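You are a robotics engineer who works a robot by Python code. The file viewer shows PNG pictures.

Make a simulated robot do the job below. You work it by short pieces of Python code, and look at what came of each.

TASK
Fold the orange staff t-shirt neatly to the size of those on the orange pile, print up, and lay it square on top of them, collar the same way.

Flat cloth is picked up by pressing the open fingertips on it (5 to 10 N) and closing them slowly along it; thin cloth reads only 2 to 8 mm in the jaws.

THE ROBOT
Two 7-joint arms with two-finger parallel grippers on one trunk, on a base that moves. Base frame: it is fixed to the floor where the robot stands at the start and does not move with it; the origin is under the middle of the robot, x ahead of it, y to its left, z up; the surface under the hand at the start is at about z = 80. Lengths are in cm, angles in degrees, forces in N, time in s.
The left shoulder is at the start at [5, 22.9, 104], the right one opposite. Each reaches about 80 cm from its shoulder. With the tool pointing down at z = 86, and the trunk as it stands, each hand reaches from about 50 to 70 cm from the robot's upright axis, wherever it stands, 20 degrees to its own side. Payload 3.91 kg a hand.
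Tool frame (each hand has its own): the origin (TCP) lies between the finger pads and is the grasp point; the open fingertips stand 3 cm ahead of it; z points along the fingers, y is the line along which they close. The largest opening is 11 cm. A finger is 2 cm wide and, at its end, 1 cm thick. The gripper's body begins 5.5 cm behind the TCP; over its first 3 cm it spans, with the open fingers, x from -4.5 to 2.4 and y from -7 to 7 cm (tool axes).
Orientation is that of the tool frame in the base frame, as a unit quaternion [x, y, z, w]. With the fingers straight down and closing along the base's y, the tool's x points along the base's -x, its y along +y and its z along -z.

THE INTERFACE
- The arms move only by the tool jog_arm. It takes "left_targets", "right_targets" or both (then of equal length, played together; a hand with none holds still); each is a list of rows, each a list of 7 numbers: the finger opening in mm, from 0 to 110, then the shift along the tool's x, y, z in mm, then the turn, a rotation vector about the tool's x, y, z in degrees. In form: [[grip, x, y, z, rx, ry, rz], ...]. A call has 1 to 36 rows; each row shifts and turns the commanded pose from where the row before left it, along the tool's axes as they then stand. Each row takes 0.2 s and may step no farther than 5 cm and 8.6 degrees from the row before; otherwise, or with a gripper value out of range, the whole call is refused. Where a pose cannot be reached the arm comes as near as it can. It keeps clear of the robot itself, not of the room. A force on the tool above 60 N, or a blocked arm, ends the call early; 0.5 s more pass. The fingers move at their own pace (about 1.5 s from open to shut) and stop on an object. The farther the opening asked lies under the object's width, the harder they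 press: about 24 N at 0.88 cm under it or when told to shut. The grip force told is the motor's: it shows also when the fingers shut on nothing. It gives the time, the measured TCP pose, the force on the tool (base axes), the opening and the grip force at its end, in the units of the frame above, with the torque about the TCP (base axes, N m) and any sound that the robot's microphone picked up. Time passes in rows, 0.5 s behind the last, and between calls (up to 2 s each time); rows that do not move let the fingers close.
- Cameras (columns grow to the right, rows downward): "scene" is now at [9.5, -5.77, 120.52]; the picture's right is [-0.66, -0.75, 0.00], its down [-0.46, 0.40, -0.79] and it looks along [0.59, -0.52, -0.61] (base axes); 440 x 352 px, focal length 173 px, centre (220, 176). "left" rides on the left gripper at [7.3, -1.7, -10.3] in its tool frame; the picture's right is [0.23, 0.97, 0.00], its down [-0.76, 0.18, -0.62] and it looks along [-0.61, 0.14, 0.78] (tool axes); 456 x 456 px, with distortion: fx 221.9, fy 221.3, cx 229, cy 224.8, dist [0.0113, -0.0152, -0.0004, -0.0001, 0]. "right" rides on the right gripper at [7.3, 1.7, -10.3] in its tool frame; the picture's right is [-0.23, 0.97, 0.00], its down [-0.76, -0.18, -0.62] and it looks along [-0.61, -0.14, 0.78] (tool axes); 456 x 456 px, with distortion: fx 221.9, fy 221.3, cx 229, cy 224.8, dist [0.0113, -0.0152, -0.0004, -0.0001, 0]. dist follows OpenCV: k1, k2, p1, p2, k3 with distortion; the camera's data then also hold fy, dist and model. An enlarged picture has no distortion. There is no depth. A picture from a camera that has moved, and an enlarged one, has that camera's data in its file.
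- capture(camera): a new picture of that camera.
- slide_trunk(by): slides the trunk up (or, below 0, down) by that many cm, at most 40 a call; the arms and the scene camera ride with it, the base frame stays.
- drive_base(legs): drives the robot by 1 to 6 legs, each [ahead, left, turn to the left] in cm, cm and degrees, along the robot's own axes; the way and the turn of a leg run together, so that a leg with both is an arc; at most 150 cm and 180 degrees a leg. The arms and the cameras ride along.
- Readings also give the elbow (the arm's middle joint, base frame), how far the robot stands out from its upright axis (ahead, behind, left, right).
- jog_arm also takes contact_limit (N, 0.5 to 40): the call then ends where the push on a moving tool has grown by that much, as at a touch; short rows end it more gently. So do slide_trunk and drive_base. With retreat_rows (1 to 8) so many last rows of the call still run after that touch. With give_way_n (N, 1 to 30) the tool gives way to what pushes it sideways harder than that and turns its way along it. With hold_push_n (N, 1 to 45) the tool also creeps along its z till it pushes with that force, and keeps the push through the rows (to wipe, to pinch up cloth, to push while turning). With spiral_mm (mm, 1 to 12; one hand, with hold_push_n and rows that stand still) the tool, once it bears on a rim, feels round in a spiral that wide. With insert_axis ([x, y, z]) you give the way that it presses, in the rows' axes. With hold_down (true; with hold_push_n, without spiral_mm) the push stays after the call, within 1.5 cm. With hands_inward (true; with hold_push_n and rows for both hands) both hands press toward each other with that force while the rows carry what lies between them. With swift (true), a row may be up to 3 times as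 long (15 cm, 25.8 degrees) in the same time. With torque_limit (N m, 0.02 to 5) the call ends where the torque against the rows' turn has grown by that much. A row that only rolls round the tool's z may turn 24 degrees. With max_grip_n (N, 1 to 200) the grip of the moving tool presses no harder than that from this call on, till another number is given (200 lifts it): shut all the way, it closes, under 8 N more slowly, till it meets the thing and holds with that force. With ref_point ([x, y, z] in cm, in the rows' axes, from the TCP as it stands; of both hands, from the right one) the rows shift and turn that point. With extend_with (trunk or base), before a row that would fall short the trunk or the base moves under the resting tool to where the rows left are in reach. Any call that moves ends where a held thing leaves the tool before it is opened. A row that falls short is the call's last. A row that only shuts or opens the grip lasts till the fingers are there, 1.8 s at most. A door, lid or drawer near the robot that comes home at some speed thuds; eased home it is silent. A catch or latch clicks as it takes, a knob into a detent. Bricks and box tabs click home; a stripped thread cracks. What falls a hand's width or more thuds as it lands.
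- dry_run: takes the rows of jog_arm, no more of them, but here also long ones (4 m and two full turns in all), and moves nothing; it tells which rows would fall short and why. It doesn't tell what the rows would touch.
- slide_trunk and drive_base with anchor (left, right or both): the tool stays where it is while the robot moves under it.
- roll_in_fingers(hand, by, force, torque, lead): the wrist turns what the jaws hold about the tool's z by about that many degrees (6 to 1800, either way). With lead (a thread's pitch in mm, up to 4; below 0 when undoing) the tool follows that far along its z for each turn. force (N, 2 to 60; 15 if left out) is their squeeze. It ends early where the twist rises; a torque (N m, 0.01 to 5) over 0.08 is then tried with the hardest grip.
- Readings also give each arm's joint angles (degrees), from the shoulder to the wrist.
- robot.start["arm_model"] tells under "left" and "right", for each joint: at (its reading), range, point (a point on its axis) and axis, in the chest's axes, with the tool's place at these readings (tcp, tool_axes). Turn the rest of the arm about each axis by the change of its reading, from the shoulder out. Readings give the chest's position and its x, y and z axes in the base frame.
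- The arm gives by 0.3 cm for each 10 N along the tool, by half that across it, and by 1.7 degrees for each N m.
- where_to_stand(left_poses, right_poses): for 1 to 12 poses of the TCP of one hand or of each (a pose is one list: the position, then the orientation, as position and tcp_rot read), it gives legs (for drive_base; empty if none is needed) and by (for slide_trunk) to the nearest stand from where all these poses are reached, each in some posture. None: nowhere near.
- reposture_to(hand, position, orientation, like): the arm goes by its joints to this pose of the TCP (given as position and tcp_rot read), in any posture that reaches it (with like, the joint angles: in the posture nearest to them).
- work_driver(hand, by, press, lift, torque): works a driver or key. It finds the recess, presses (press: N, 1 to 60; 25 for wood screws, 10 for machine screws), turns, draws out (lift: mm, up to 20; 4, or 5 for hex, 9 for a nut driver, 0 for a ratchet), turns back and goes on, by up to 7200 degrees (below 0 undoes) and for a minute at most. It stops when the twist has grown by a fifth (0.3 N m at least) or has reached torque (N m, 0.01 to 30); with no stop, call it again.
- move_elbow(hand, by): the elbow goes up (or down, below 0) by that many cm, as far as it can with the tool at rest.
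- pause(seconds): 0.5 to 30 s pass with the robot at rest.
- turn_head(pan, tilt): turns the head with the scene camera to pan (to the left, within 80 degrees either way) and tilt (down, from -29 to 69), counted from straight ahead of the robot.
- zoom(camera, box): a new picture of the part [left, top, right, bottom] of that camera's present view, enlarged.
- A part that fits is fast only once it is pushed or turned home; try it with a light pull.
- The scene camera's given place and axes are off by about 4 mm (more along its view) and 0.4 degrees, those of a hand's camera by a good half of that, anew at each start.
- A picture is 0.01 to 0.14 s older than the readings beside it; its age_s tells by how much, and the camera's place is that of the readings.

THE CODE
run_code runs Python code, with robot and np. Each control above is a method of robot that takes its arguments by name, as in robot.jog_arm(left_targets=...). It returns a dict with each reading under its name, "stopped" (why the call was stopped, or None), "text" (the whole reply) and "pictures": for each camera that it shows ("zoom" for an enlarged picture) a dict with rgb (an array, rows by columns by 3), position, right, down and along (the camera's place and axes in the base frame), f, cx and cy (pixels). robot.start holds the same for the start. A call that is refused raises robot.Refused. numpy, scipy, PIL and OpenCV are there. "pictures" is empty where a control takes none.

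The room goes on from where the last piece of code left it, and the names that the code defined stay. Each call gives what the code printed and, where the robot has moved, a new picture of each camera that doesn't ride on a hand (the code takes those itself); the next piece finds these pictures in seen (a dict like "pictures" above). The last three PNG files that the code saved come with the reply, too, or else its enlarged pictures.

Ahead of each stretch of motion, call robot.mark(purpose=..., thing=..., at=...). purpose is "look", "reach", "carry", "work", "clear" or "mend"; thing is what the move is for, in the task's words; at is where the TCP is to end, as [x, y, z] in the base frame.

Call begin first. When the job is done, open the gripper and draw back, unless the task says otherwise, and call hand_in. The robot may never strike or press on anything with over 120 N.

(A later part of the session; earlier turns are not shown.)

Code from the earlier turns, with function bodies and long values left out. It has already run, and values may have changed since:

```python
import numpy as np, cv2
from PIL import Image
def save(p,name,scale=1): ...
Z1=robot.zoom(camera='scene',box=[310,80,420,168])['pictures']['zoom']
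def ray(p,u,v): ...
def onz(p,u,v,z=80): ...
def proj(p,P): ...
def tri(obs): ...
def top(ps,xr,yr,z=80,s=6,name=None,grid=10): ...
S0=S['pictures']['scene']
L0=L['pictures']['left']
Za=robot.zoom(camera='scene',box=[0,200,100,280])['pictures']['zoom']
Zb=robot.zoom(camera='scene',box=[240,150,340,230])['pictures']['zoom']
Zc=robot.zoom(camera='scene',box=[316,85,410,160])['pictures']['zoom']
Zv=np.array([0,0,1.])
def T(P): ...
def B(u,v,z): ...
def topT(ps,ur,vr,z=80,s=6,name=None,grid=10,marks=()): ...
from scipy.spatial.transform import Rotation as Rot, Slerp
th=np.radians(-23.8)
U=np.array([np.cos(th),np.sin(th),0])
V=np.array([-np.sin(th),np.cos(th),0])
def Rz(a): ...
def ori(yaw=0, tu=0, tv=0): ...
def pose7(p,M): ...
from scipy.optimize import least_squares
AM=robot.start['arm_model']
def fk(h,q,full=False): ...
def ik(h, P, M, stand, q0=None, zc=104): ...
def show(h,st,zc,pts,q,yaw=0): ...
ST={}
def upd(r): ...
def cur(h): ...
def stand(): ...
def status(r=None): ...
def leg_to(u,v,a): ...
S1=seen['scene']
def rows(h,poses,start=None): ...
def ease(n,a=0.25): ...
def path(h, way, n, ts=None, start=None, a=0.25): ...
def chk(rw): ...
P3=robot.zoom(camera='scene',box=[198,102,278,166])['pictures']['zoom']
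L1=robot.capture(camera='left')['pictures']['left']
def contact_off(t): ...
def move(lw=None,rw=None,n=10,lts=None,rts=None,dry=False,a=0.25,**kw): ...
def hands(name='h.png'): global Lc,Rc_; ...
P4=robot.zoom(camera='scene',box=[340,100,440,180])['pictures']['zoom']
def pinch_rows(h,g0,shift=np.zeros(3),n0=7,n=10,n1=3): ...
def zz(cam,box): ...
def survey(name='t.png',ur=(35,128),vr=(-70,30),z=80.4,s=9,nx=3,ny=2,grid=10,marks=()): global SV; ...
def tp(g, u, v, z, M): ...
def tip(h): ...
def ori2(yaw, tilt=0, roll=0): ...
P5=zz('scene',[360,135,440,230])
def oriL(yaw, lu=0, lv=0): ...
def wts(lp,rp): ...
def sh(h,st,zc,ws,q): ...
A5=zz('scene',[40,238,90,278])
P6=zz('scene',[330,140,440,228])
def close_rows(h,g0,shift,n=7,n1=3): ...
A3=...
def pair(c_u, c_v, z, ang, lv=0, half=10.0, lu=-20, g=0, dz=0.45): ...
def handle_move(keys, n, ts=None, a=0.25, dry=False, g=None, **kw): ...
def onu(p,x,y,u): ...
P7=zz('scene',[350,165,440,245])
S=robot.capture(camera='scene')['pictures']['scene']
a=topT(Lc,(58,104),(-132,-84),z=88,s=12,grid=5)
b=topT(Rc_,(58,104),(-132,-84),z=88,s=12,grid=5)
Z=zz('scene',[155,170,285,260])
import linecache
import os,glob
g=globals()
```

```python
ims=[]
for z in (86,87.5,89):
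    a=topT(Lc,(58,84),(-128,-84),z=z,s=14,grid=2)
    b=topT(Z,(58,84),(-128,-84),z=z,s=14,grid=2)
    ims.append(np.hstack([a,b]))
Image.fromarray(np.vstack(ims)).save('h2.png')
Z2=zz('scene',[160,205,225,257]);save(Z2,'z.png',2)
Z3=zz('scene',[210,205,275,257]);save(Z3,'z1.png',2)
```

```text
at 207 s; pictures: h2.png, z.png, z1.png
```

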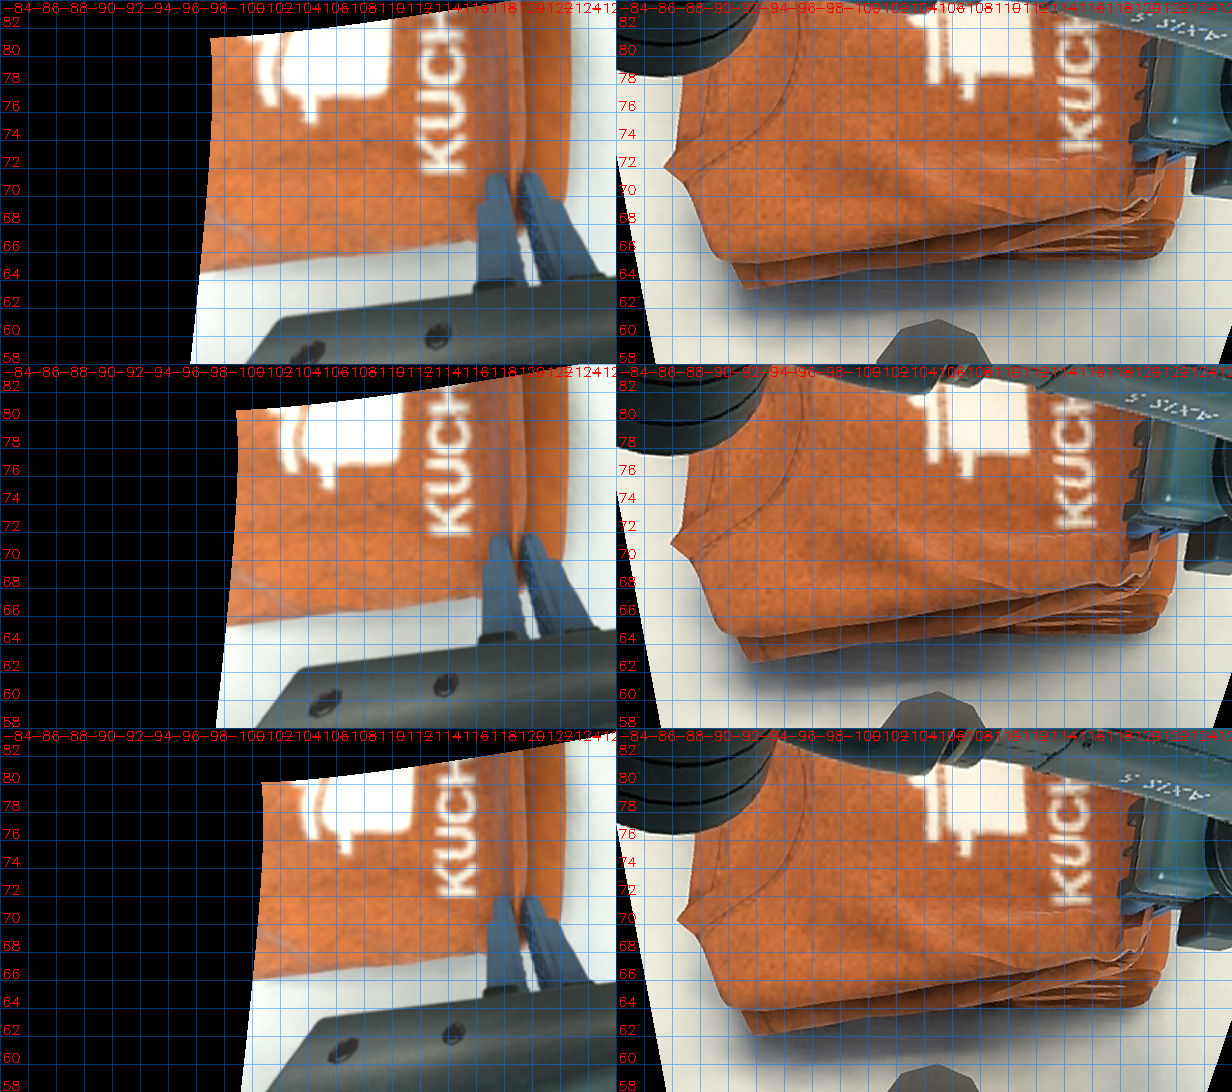

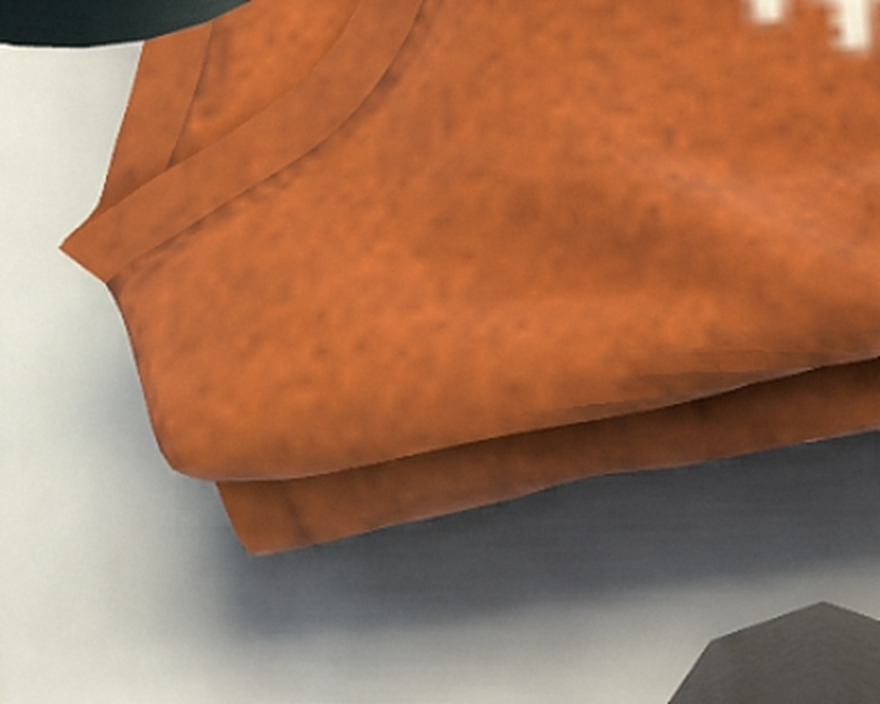

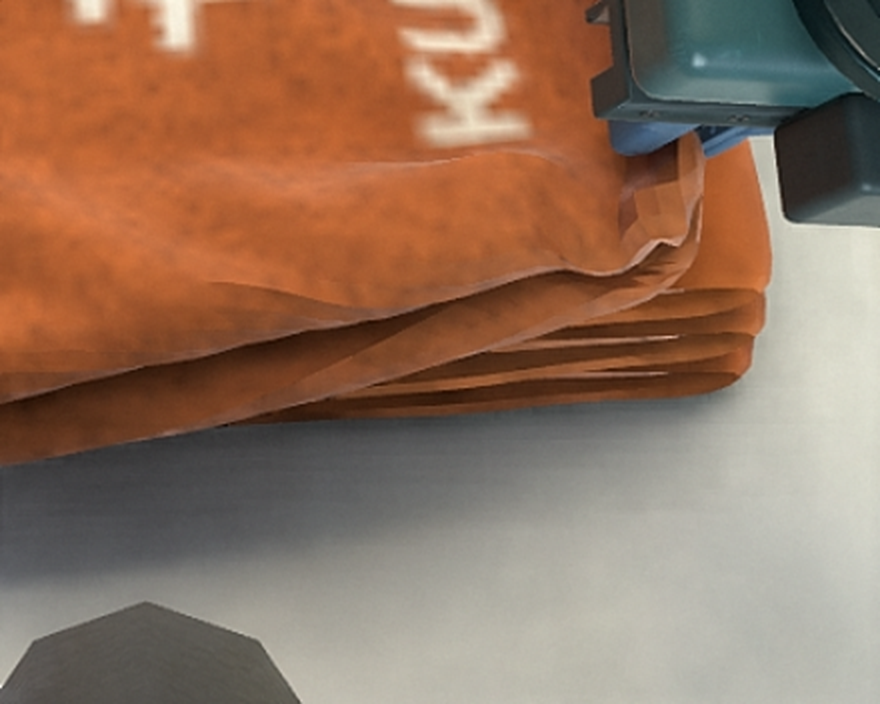

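```python
ims=[]
for p in (P3,P4,P5,P6,A3,A5):
    ims.append(topT(p,(45,105),(-62,18),z=81,s=6,grid=10))
Image.fromarray(np.vstack([np.hstack(ims[:3]),np.hstack(ims[3:])])).save('h2.png')
a=topT(Z,(58,100),(-128,-84),z=88.6,s=16,grid=0)
b=topT(Z1,(58,100),(-128,-84),z=86.3,s=16,grid=0)
print(T(np.array(Z1['position'])))
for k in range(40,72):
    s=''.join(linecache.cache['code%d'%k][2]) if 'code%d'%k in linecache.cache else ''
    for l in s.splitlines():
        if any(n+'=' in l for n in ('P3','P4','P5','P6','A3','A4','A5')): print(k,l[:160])
Image.fromarray(np.hstack([a,b])).save('z.png')
```

```text
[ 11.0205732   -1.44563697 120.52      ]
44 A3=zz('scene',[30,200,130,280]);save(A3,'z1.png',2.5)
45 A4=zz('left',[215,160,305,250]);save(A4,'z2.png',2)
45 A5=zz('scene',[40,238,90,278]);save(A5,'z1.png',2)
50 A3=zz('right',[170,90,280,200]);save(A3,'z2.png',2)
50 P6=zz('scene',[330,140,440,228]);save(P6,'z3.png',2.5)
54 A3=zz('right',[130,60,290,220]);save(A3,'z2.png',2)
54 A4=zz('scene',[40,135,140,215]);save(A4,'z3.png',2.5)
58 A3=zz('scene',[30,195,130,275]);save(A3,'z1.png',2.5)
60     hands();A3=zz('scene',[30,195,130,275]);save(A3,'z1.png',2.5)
at 207 s; pictures: h2.png, z.png
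```

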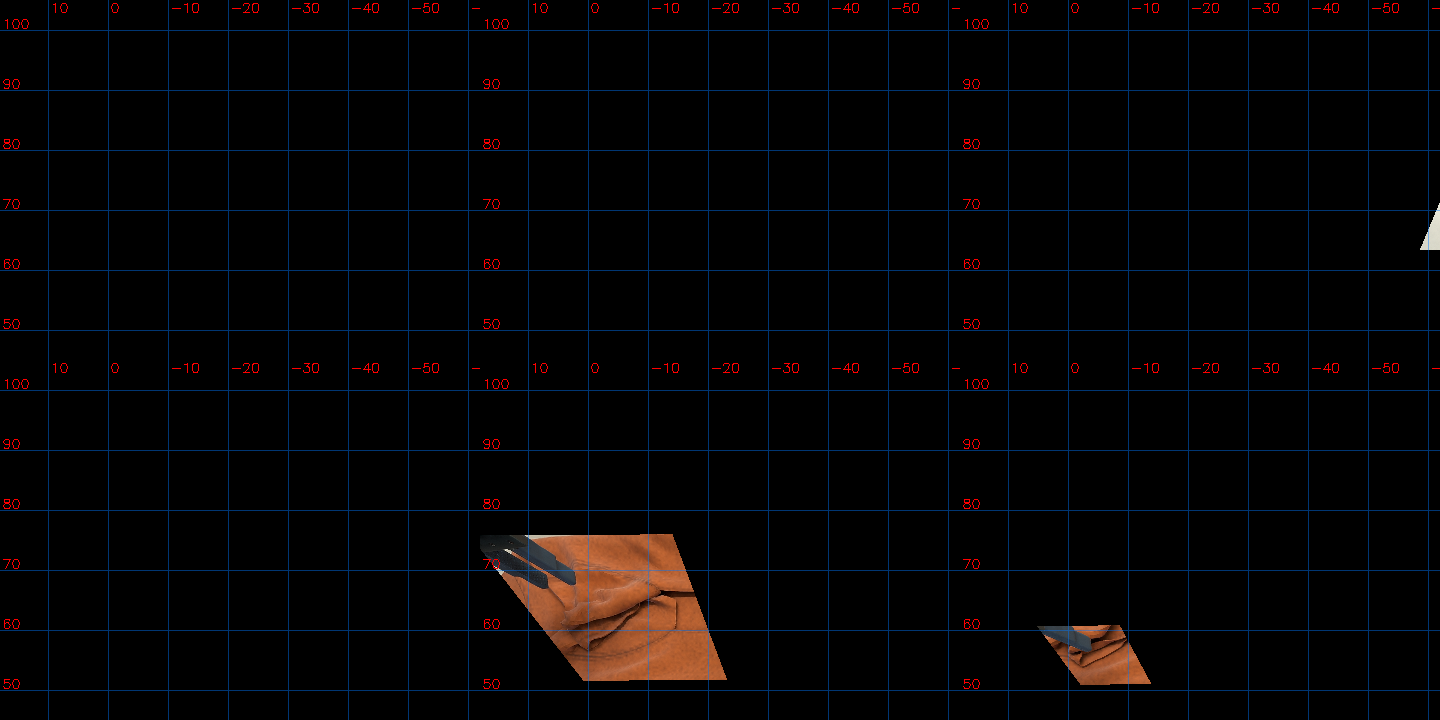

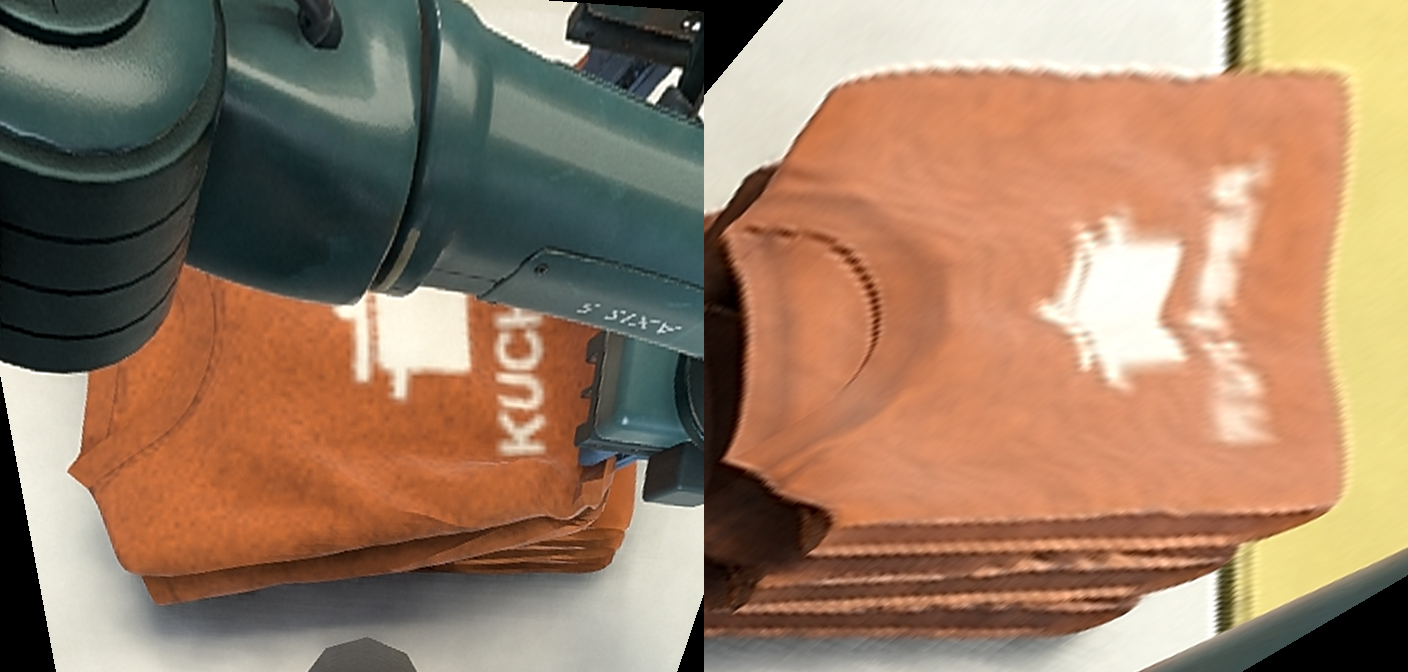

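```python
a=topT([S0,Z2,Z3,Za,Zb,Zc],(55,130),(-70,30),z=80.5,s=7,grid=10)
b=topT([L0],(55,130),(-70,30),z=80.5,s=7,grid=10)
c=topT([S1],(55,130),(-70,30),z=80.5,s=7,grid=10)
d=topT([L1],(55,130),(-70,30),z=80.5,s=7,grid=10)
Image.fromarray(np.vstack([np.hstack([a,b]),np.hstack([c,d])])).save('h2.png')
Image.open('z2.png').save('z.png')
```

```text
at 207 s; pictures: h2.png, z.png
```

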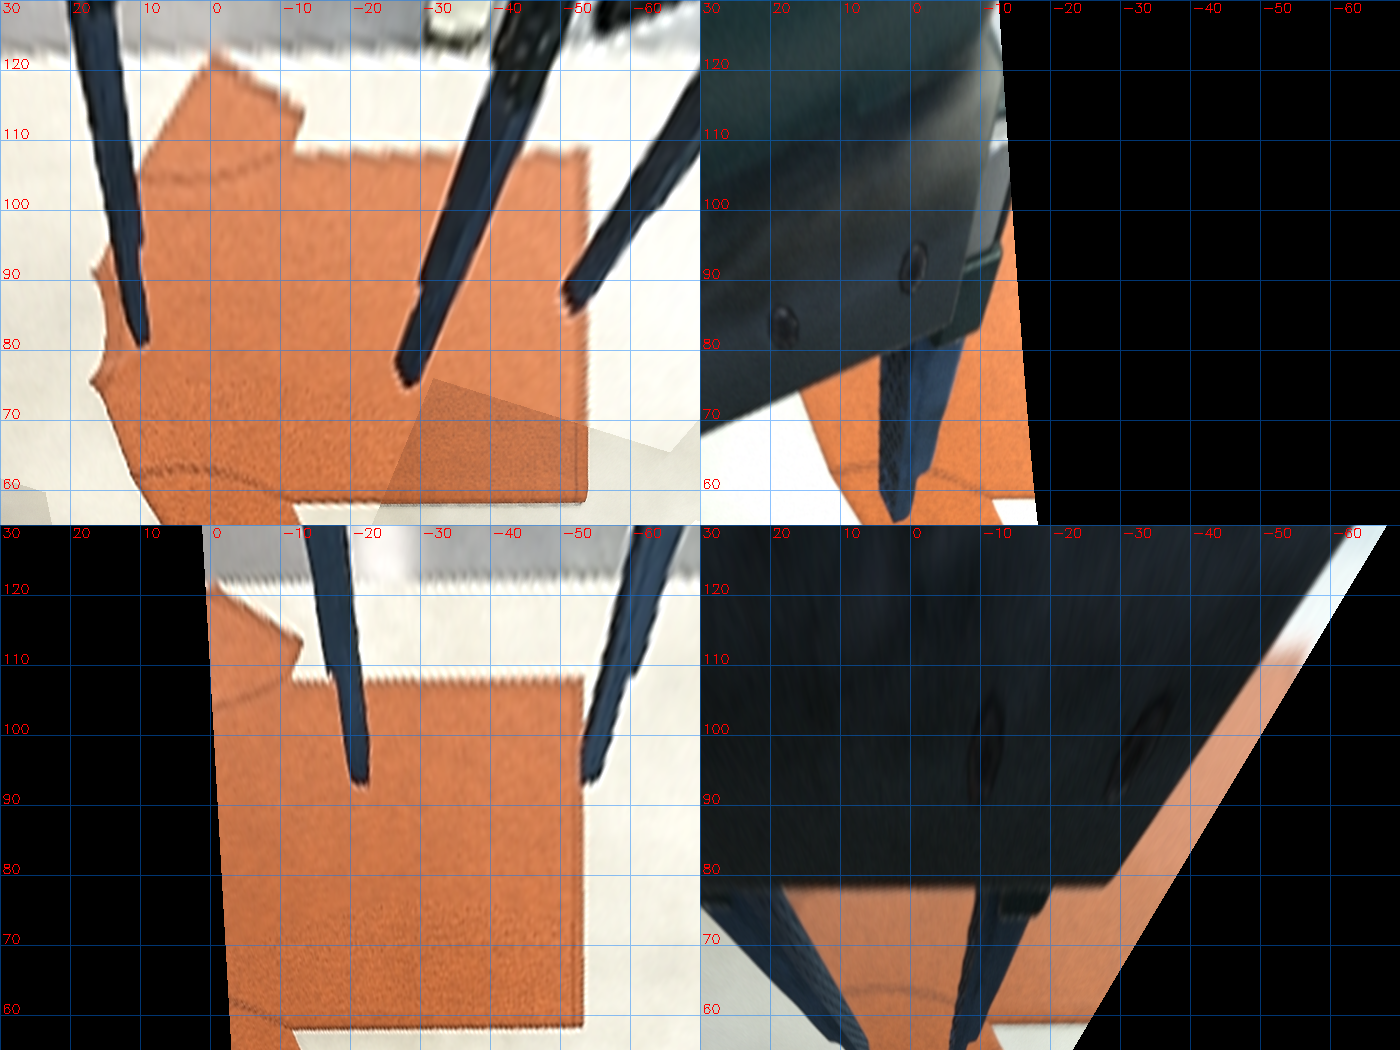

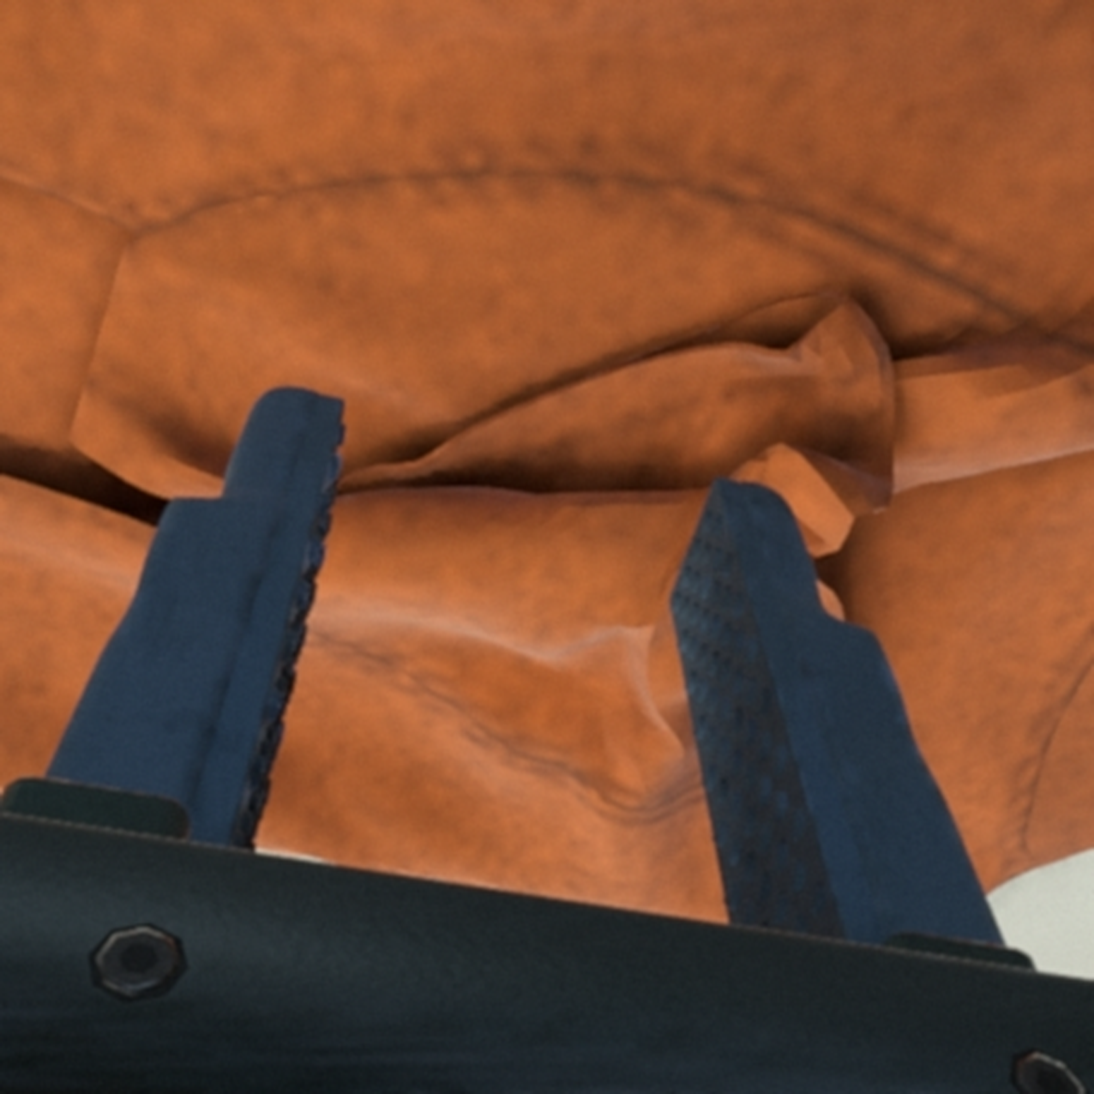

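```python
Zr=zz('right',[256,60,456,260]);save(Zr,'z.png',2.2)
Zl=zz('left',[0,90,200,290]);save(Zl,'z1.png',2.2)
Zs=zz('scene',[236,150,286,190]);save(Zs,'z2.png',2)
```

```text
at 207 s; pictures: z.png, z1.png, z2.png
```

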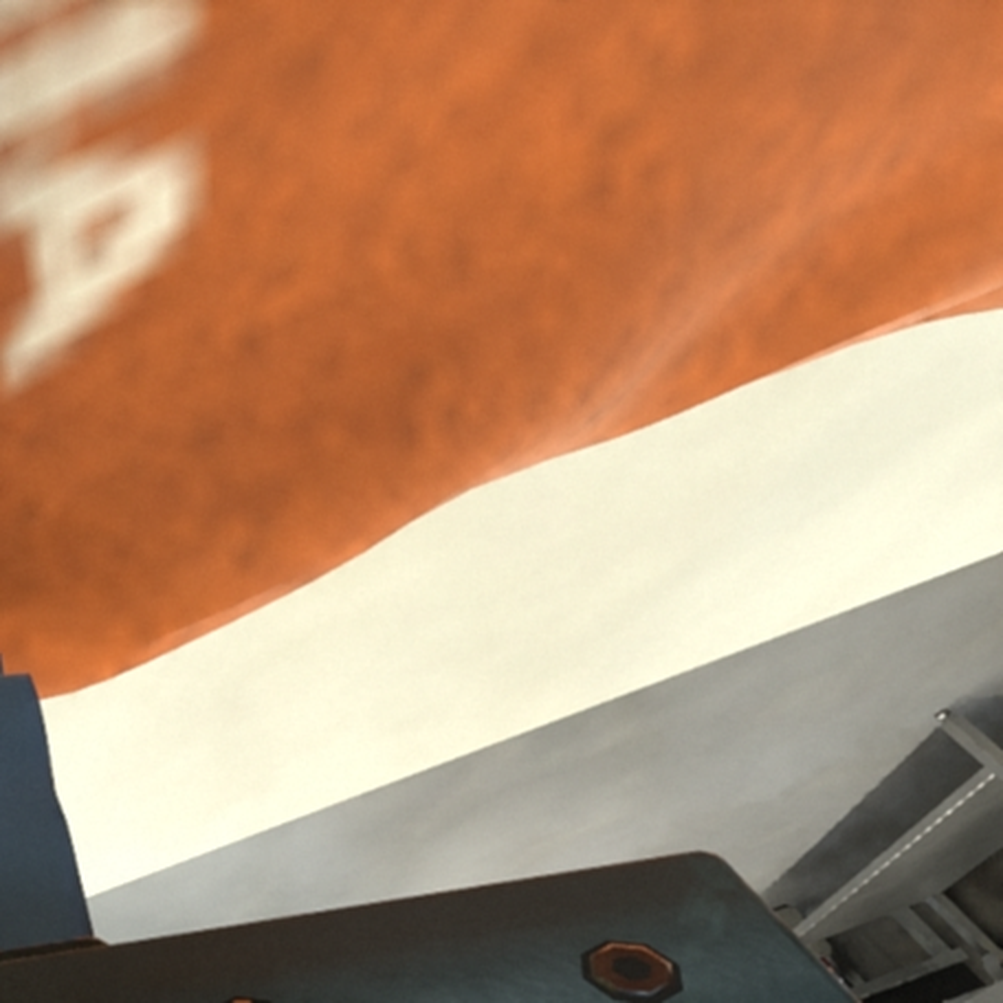

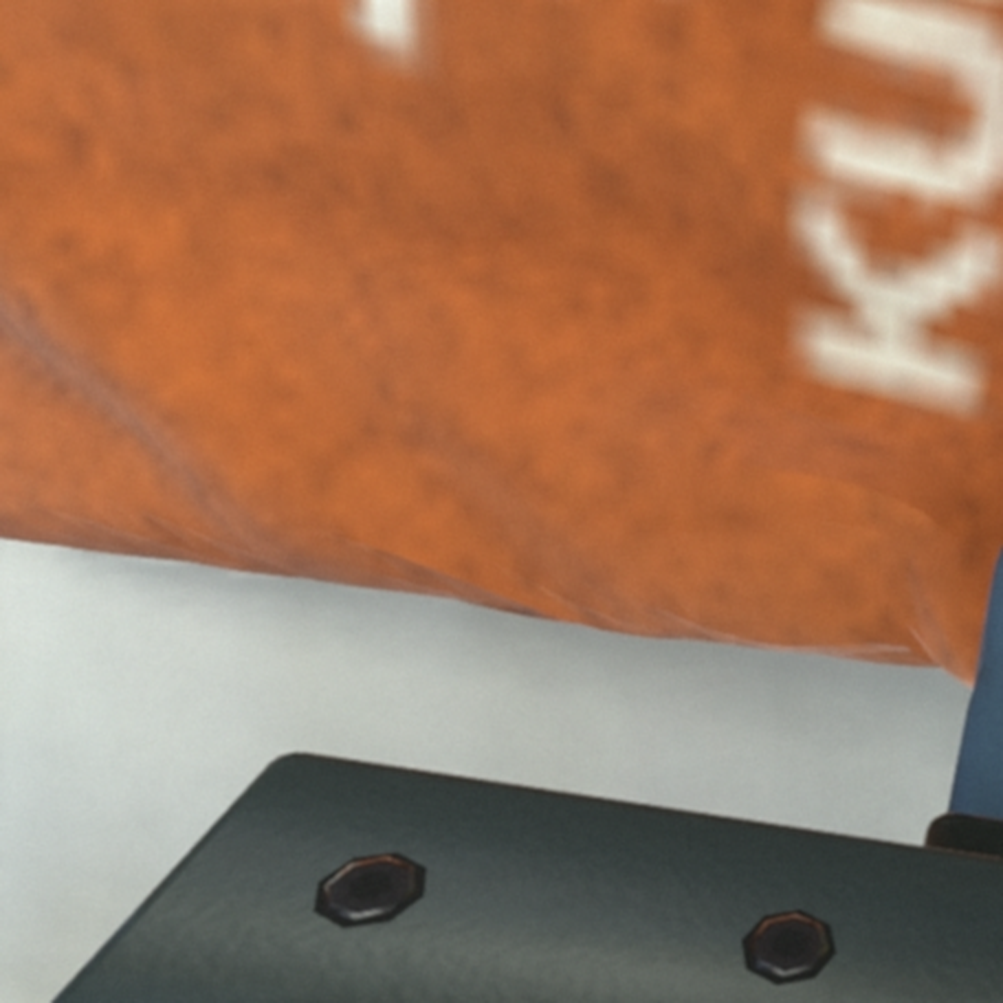

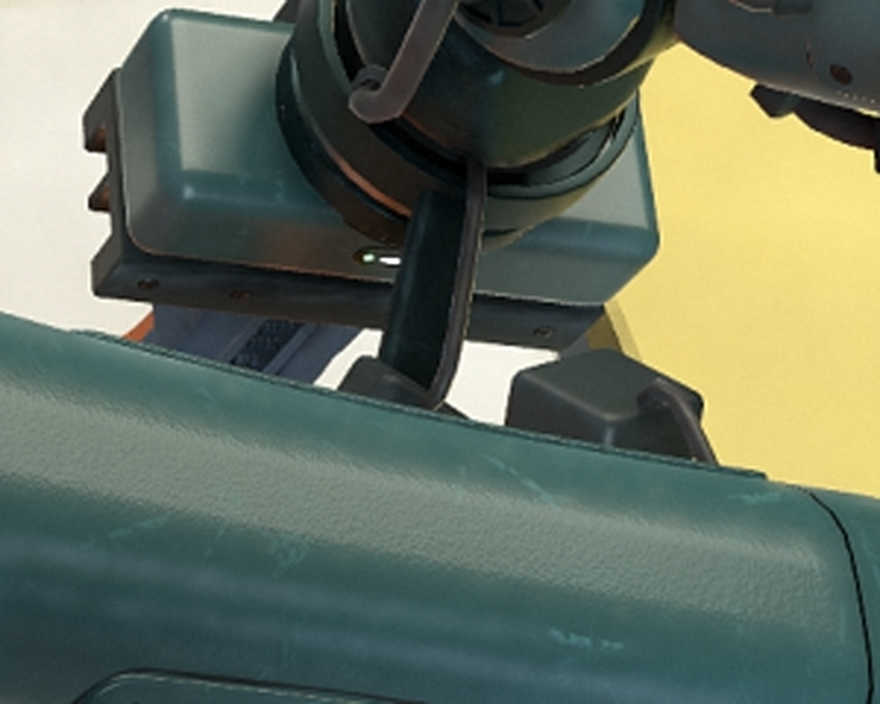

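```python
st=stand();zc=ST['chest position'][2]
Rc=Rz(np.degrees(th)+st[2]);c=B(st[0],st[1],zc)
q=np.array(ST['left_joint angles'],float)
p0,m0=fk('left',q)
cam=np.array(S['position'])
def segd(a,b,o,t):
    s=np.linspace(0,1,30)[:,None];P=a+(b-a)*s;d=(t-o)/np.linalg.norm(t-o)
    return np.linalg.norm(np.cross(P-o,d),axis=1).min()
print(AM['left']['range'])
for sg in (1,-1):
    qq=q.copy()
    for k in range(0,9):
        q3=q[2]+sg*10*k
        def f(x):
            p,m=fk('left',x);return np.r_[p-p0,Rot.from_matrix(m@m0.T).as_rotvec()*30,(x[2]-q3)]
        qq=least_squares(f,qq).x
        pts=[c+Rc@x for x in fk('left',qq,True)[2]]
        ds=[round(min(segd(pts[1],pts[3],cam,B(*t)),segd(pts[3],pts[5],cam,B(*t))),1) for t in ((97,-92,86),(97,-100,86),(93,-92,88))]
        print(np.round(qq),np.round(T(pts[3]),1),ds)
```

```text
[[-66.0, 170.0], [-23.0, 147.0], [-147.0, 147.0], [2.0, 144.0], [-164.0, 164.0], [-115.0, 115.0], [-172.0, 172.0]]
[  79.  -22. -113.   58. -110.   80.   90.] [ 59.7 -97.5 120.9] [np.float64(1.4), np.float64(1.9), np.float64(0.8)]
[  72.  -20. -103.   58. -122.   87.   87.] [ 59.3 -96.5 117.9] [np.float64(3.6), np.float64(3.9), np.float64(3.0)]
[  65.  -19.  -93.   58. -134.   92.   83.] [ 58.3 -96.  114.9] [np.float64(6.1), np.float64(6.1), np.float64(5.5)]
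[  58.  -20.  -83.   58. -147.   97.   78.] [ 56.8 -96.  112.1] [np.float64(8.8), np.float64(8.4), np.float64(8.2)]
[  51.  -21.  -73.   58. -160.  100.   72.] [ 54.7 -96.5 109.7] [np.float64(11.5), np.float64(10.7), np.float64(10.9)]
[  44.  -24.  -63.   58. -174.  101.   65.] [ 52.2 -97.5 107.8] [np.float64(14.0), np.float64(12.9), np.float64(13.5)]
[  37.  -27.  -53.   58. -188.  101.   57.] [ 49.5 -98.9 106.5] [np.float64(16.2), np.float64(14.8), np.float64(15.8)]
[  31.  -32.  -43.   58. -202.   99.   50.] [  46.7 -100.6  106.1] [np.float64(18.1), np.float64(16.5), np.float64(17.8)]
[  26.  -38.  -33.   58. -216.   96.   44.] [  44.  -102.6  106.4] [np.float64(19.6), np.float64(17.8), np.float64(19.3)]
[  79.  -22. -113.   58. -110.   80.   90.] [ 59.7 -97.5 120.9] [np.float64(1.4), np.float64(1.9), np.float64(0.8)]
[  86.  -26. -123.   58.  -98.   73.   92.] [ 59.4 -98.8 123.9] [np.float64(0.6), np.float64(0.2), np.float64(1.2)]
[  92.  -30. -133.   58.  -85.   66.   92.] [  58.3 -100.6  126.6] [np.float64(2.1), np.float64(1.3), np.float64(2.3)]
[  97.  -35. -143.   58.  -71.   59.   91.] [  56.7 -102.6  128.7] [np.float64(1.5), np.float64(2.1), np.float64(1.7)]
[ 102.  -41. -153.   58.  -56.   53.   87.] [  54.5 -104.6  130.1] [np.float64(0.5), np.float64(1.3), np.float64(0.5)]
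[ 106.  -47. -163.   58.  -40.   48.   81.] [  52.1 -106.6  130.8] [np.float64(1.4), np.float64(0.6), np.float64(1.2)]
[ 108.  -53. -173.   58.  -23.   44.   73.] [  49.6 -108.3  130.8] [np.float64(3.3), np.float64(2.6), np.float64(3.1)]
[ 108.  -59. -183.   58.   -7.   43.   65.] [  47.4 -109.6  130.2] [np.float64(5.2), np.float64(4.6), np.float64(5.0)]
[ 107.  -64. -193.   58.    7.   43.   58.] [  45.5 -110.6  129.3] [np.float64(6.9), np.float64(6.5), np.float64(6.7)]
at 207 s; pictures: none, as the robot has not moved
```

```python
robot.mark(purpose='look',thing='far edge of the t-shirt on the pile',at=[float(x) for x in cur('left')[0]])
r=robot.move_elbow(hand='left',by=-9);status(r);print(tip('left'),tip('right'))
A1=zz('scene',[155,150,285,254]);save(A1,'z1.png',2.5)
_=survey(ur=(55,110),z=87,vr=(-135,-75),s=14,grid=5)
```

```text
stopped: None t 207.9
stand [  26.8 -104.5   -4.1] chest z 127.01
left uvz [  70.41 -121.42   92.75] lean u,v [20.2 12.1] gap 0.75 gf 4.4 F [1.2, -0.1, -0.6] q [  58  -20  -84   58 -146   96   78]
right uvz [  90.49 -121.3    92.33] lean u,v [20.1 12.3] gap 0.75 gf 4.3 F [-0.5, 0.6, 0.0] q [  77   20 -101   54  -92   47 -146]
[  71.42284982 -120.82948148   89.99030124] [  91.49427157 -120.69703599   89.57002835]
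at 208 s; pictures: scene, z1.png, t.png
```

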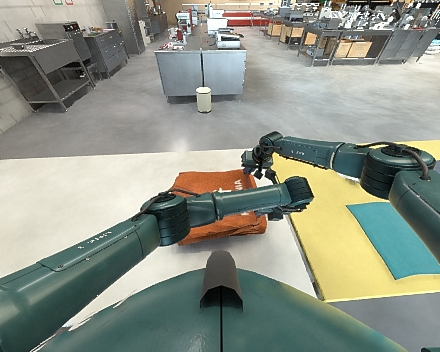

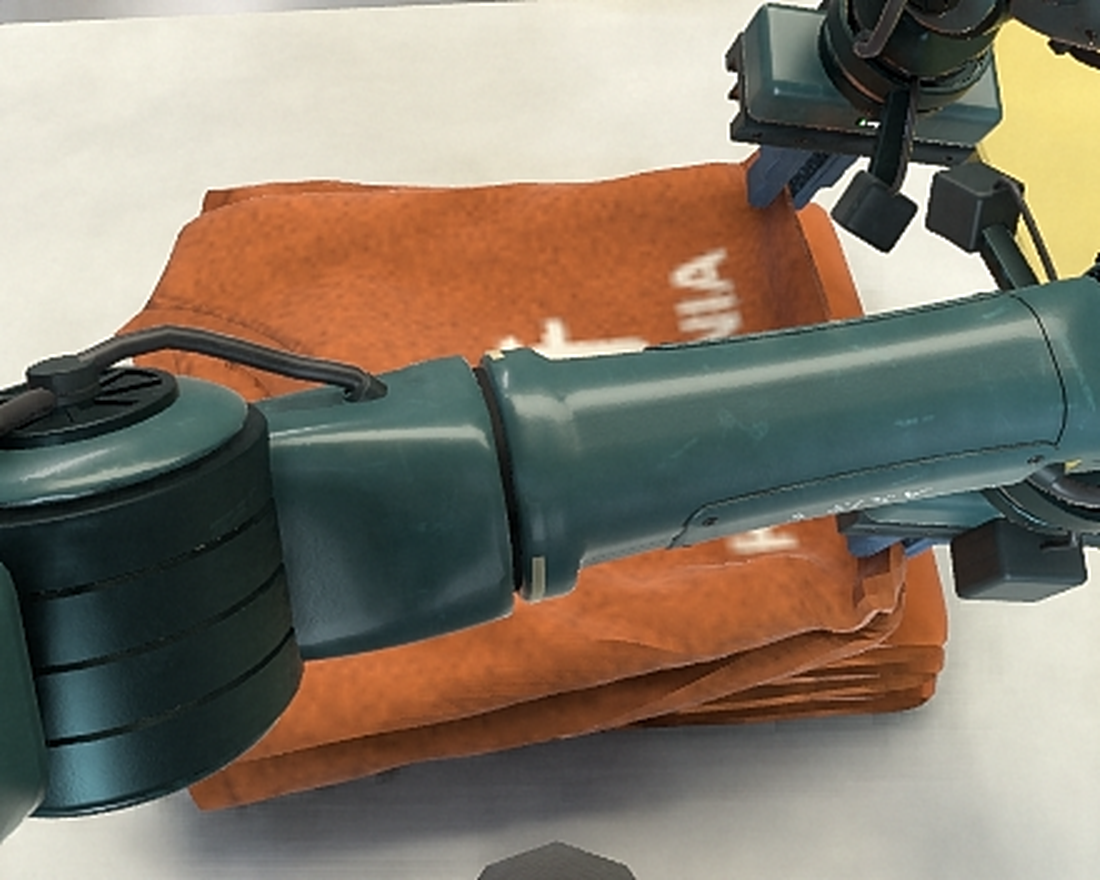

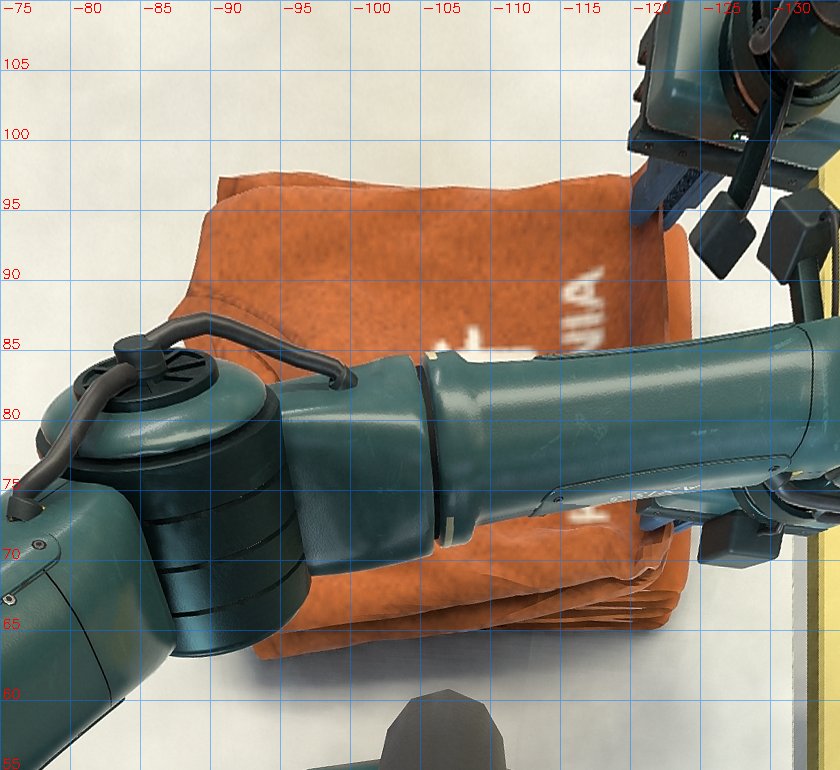

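```python
robot.mark(purpose='clear',thing='folded orange t-shirt on the pile',at=B(70.5,-126.5,99).tolist())
k3=[(81.45,-120.8,90.0,180.4,-12,-20),(81.4,-121.2,89.4,180.4,-10,-20),(81.4,-122.5,89.4,180.4,-3,-20),(81.4,-125,89.7,180.4,8,-20),(81.4,-128.5,90.4,180.4,20,-20),(81.4,-128,96.5,180.4,24,-20)]
r=handle_move(k3,19,ts=[.1,.3,.53,.76,1],a=0.12,g=[0,0,28,50,52,52])
if r:
    hands();_=survey(ur=(55,110),z=88,vr=(-135,-75),s=14,grid=5);A1=zz('scene',[155,150,285,254]);save(A1,'z1.png',2.5)
```

```text
{'left_targets': (np.float64(17.3), np.float64(3.5)), 'right_targets': (np.float64(17.3), np.float64(3.5))}
stopped: None t 212.3
stand [  26.8 -104.5   -4.1] chest z 126.96
left uvz [  70.31 -126.95   99.09] lean u,v [ 21.9 -23.9] gap 5.28 gf 0.0 F [0.6, -0.4, -0.7] q [  59   -8  -78   79 -142   74   92]
right uvz [  90.32 -126.86   98.69] lean u,v [ 22.2 -24.1] gap 5.28 gf 0.1 F [-0.3, 0.1, 0.0] q [  90   14 -116   60 -109   69 -133]
at 212 s; pictures: scene, h.png, t.png, z1.png
```

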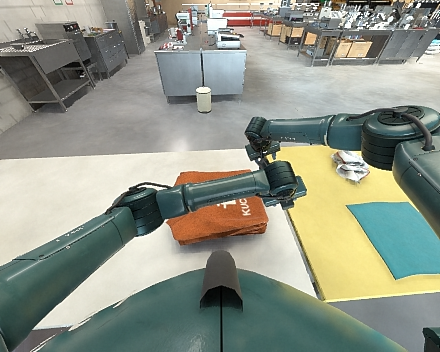

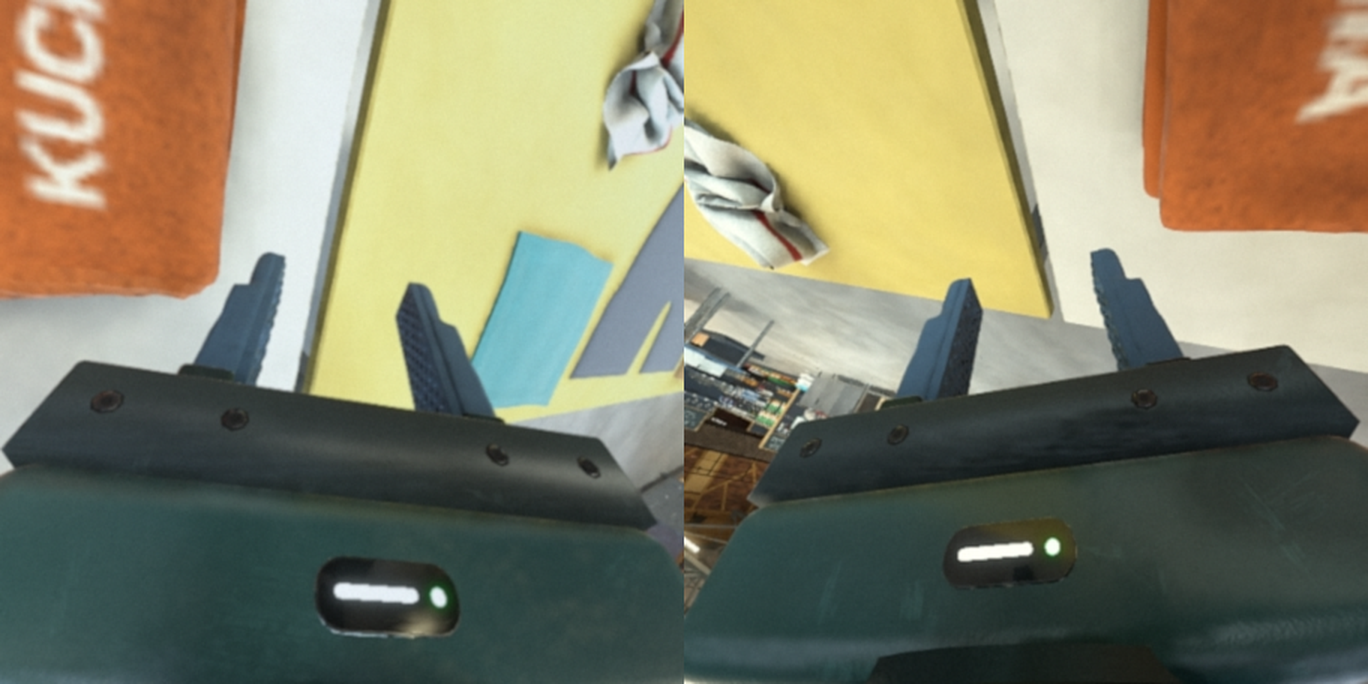

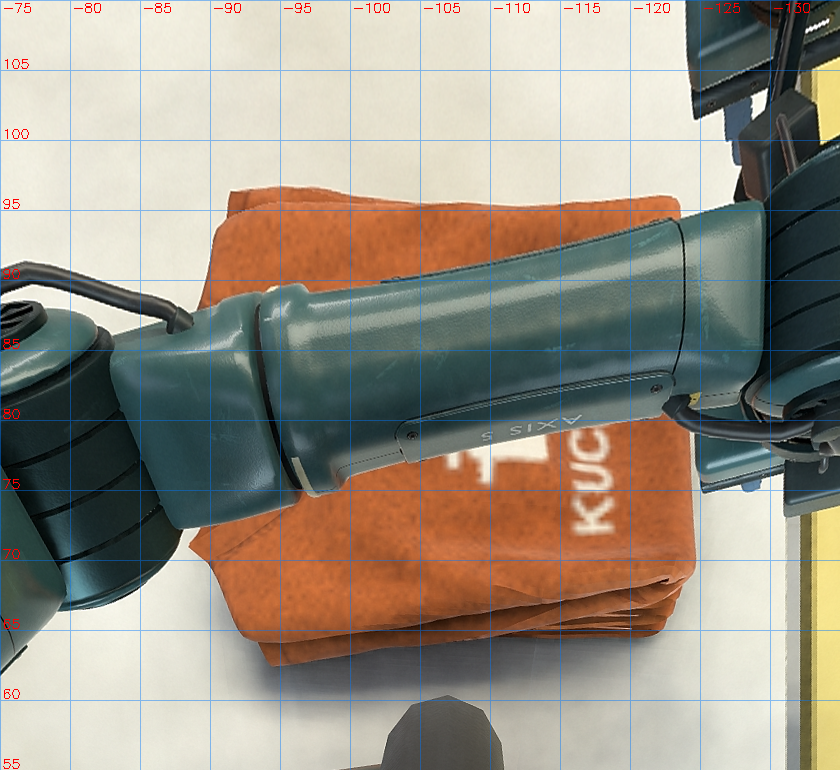

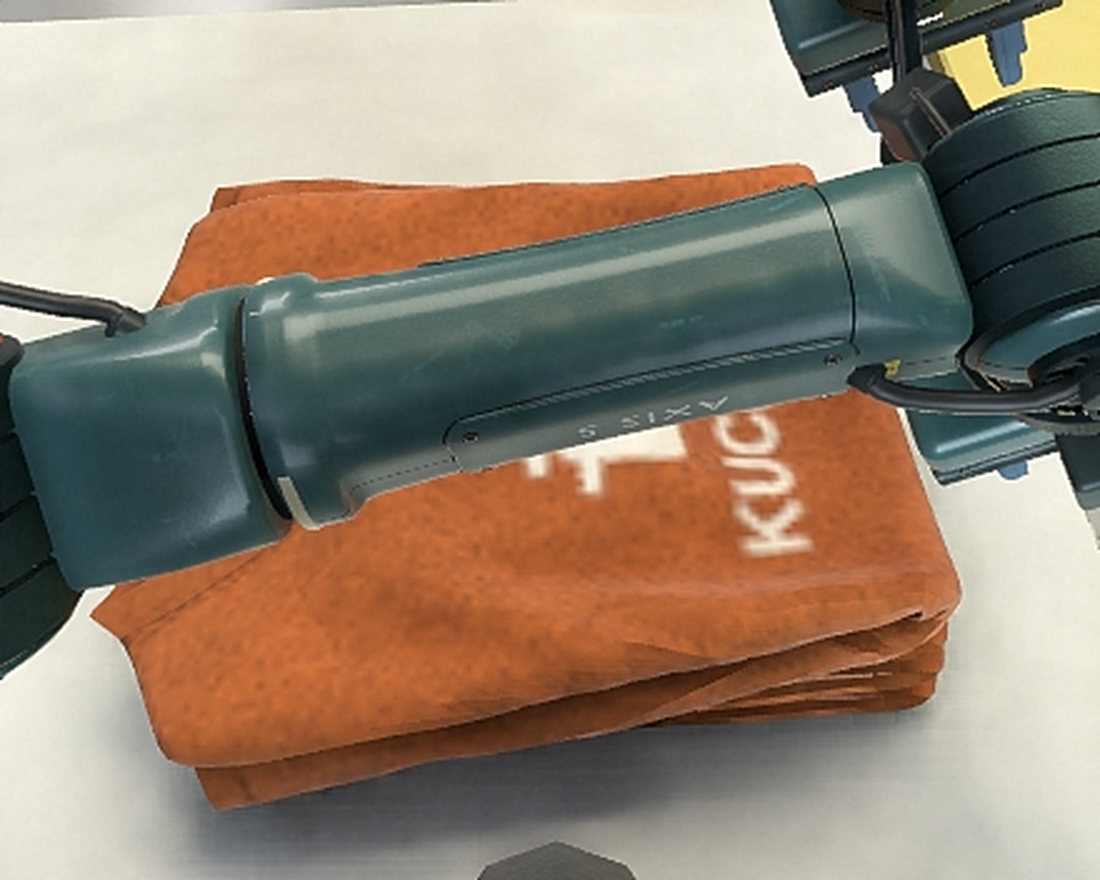

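```python
def blade(az,pitch,roll=0):
    a,p=np.radians([az,pitch])
    d=np.sin(a)*U-np.cos(a)*V;z=np.cos(p)*d-np.sin(p)*Zv;x=np.cos(a)*U+np.sin(a)*V
    M=np.c_[x,np.cross(z,x),z]
    return M@Rot.from_rotvec([0,0,np.radians(roll)]).as_matrix()
def bp(g,u,v,z,M):  # waypoint by the middle of the lower finger's end
    return (g,B(u,v,z)-3*M[:,2]+(g/20+0.5)*M[:,1],M)
def btip(h='left'):
    P,M=cur(h);return T(P+3*M[:,2]-(ST[h+'_finger_gap']/2+0.5)*M[:,1])
print(np.round(btip(),1))
lw=[bp(56,69,-113,97,blade(38,52)),bp(64,64.5,-96,95,blade(38,36)),bp(70,61.5,-86,89.5,blade(40,25))]
q=sh('left',tuple(stand()),127,lw+[bp(70,69,-95,87.3,blade(40,25)),bp(70,75,-95,87.3,blade(40,25)),bp(70,91,-95,87.3,blade(20,25))],ST['left_joint angles'])
move(lw,None,n=18,dry=True)
```

```text
[  71.3 -125.2   95.2]
  left (np.float64(26.813472802877488), np.float64(-104.5068460735915), np.float64(-4.099999999999998)) 127 [  69. -114.  101.] [  45   16  -63  111 -147   78  116] 0.0 0.0 elb [ 27.  30. -21.] wr [ 35.   3. -11.]
  left (np.float64(26.813472802877488), np.float64(-104.5068460735915), np.float64(-4.099999999999998)) 127 [ 64. -96. 100.] [  23   61  -56  135 -152   39  118] 0.0 0.0 elb [ 12.  49. -15.] wr [ 27.  23. -16.]
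  left (np.float64(26.813472802877488), np.float64(-104.5068460735915), np.float64(-4.099999999999998)) 127 [ 61. -85.  94.] [ -30   71  -19  126 -158   -1  110] 0.0 0.0 elb [  1.  52. -10.] wr [ 21.  34. -25.]
  left (np.float64(26.813472802877488), np.float64(-104.5068460735915), np.float64(-4.099999999999998)) 127 [ 68. -94.  92.] [   5   52  -45  116 -149   15   99] 0.0 0.0 elb [  8.  47. -20.] wr [ 29.  26. -27.]
  left (np.float64(26.813472802877488), np.float64(-104.5068460735915), np.float64(-4.099999999999998)) 127 [ 74. -94.  92.] [  23   52  -57  106 -138   12   96] 0.0 0.0 elb [ 14.  46. -19.] wr [ 35.  26. -27.]
  left (np.float64(26.813472802877488), np.float64(-104.5068460735915), np.float64(-4.099999999999998)) 127 [ 91. -94.  92.] [ 43  18 -26  44 -83  61   4] 0.0 0.0 elb [ 26.  32. -21.] wr [ 56.  31. -27.]
{'left_targets': (np.float64(30.8), np.float64(7.8))}
DRY: every row is in reach
at 212 s; pictures: scene
```

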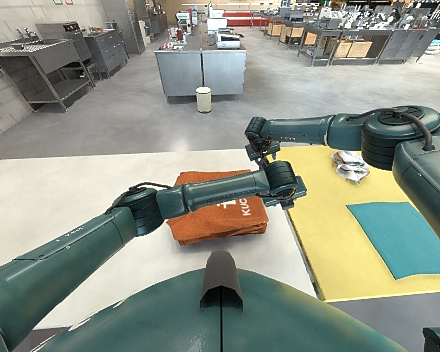

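```python
robot.mark(purpose='mend',thing='near flap of the orange t-shirt: reach in to tuck it',at=B(64.5,-84.5,94).tolist())
lw=[bp(56,69.5,-113,97,blade(33,53)),bp(64,66,-96,95,blade(29,38)),bp(70,64,-85.5,89.5,blade(28,27))]
r=move(lw,None,n=18)
if r:
    print(np.round(btip(),1),np.round(T(np.array(ST['left_elbow'])),1))
    hands();_=survey(ur=(55,110),z=88,vr=(-135,-75),s=14,grid=5);A2=zz('left',[60,20,400,330]);save(A2,'z2.png',2.2)
```

```text
{'left_targets': (np.float64(30.6), np.float64(6.9))}
stopped: None t 216.5
stand [  26.8 -104.5   -4.1] chest z 126.96
left uvz [ 63.58 -84.74  94.4 ] lean u,v [ 42.9 -60.2] gap 6.81 gf 0.0 F [0.3, 0.0, -0.4] q [ -9  76 -34 119 -37  14  -8]
right uvz [  90.34 -126.84   98.69] lean u,v [ 22.2 -24.1] gap 5.28 gf 0.1 F [-0.3, 0.1, 0.1] q [  90   14 -116   60 -109   69 -133]
[ 64.  -85.5  89.6] [ 36.5 -52.2 118.1]
at 216 s; pictures: scene, h.png, t.png, z2.png
```

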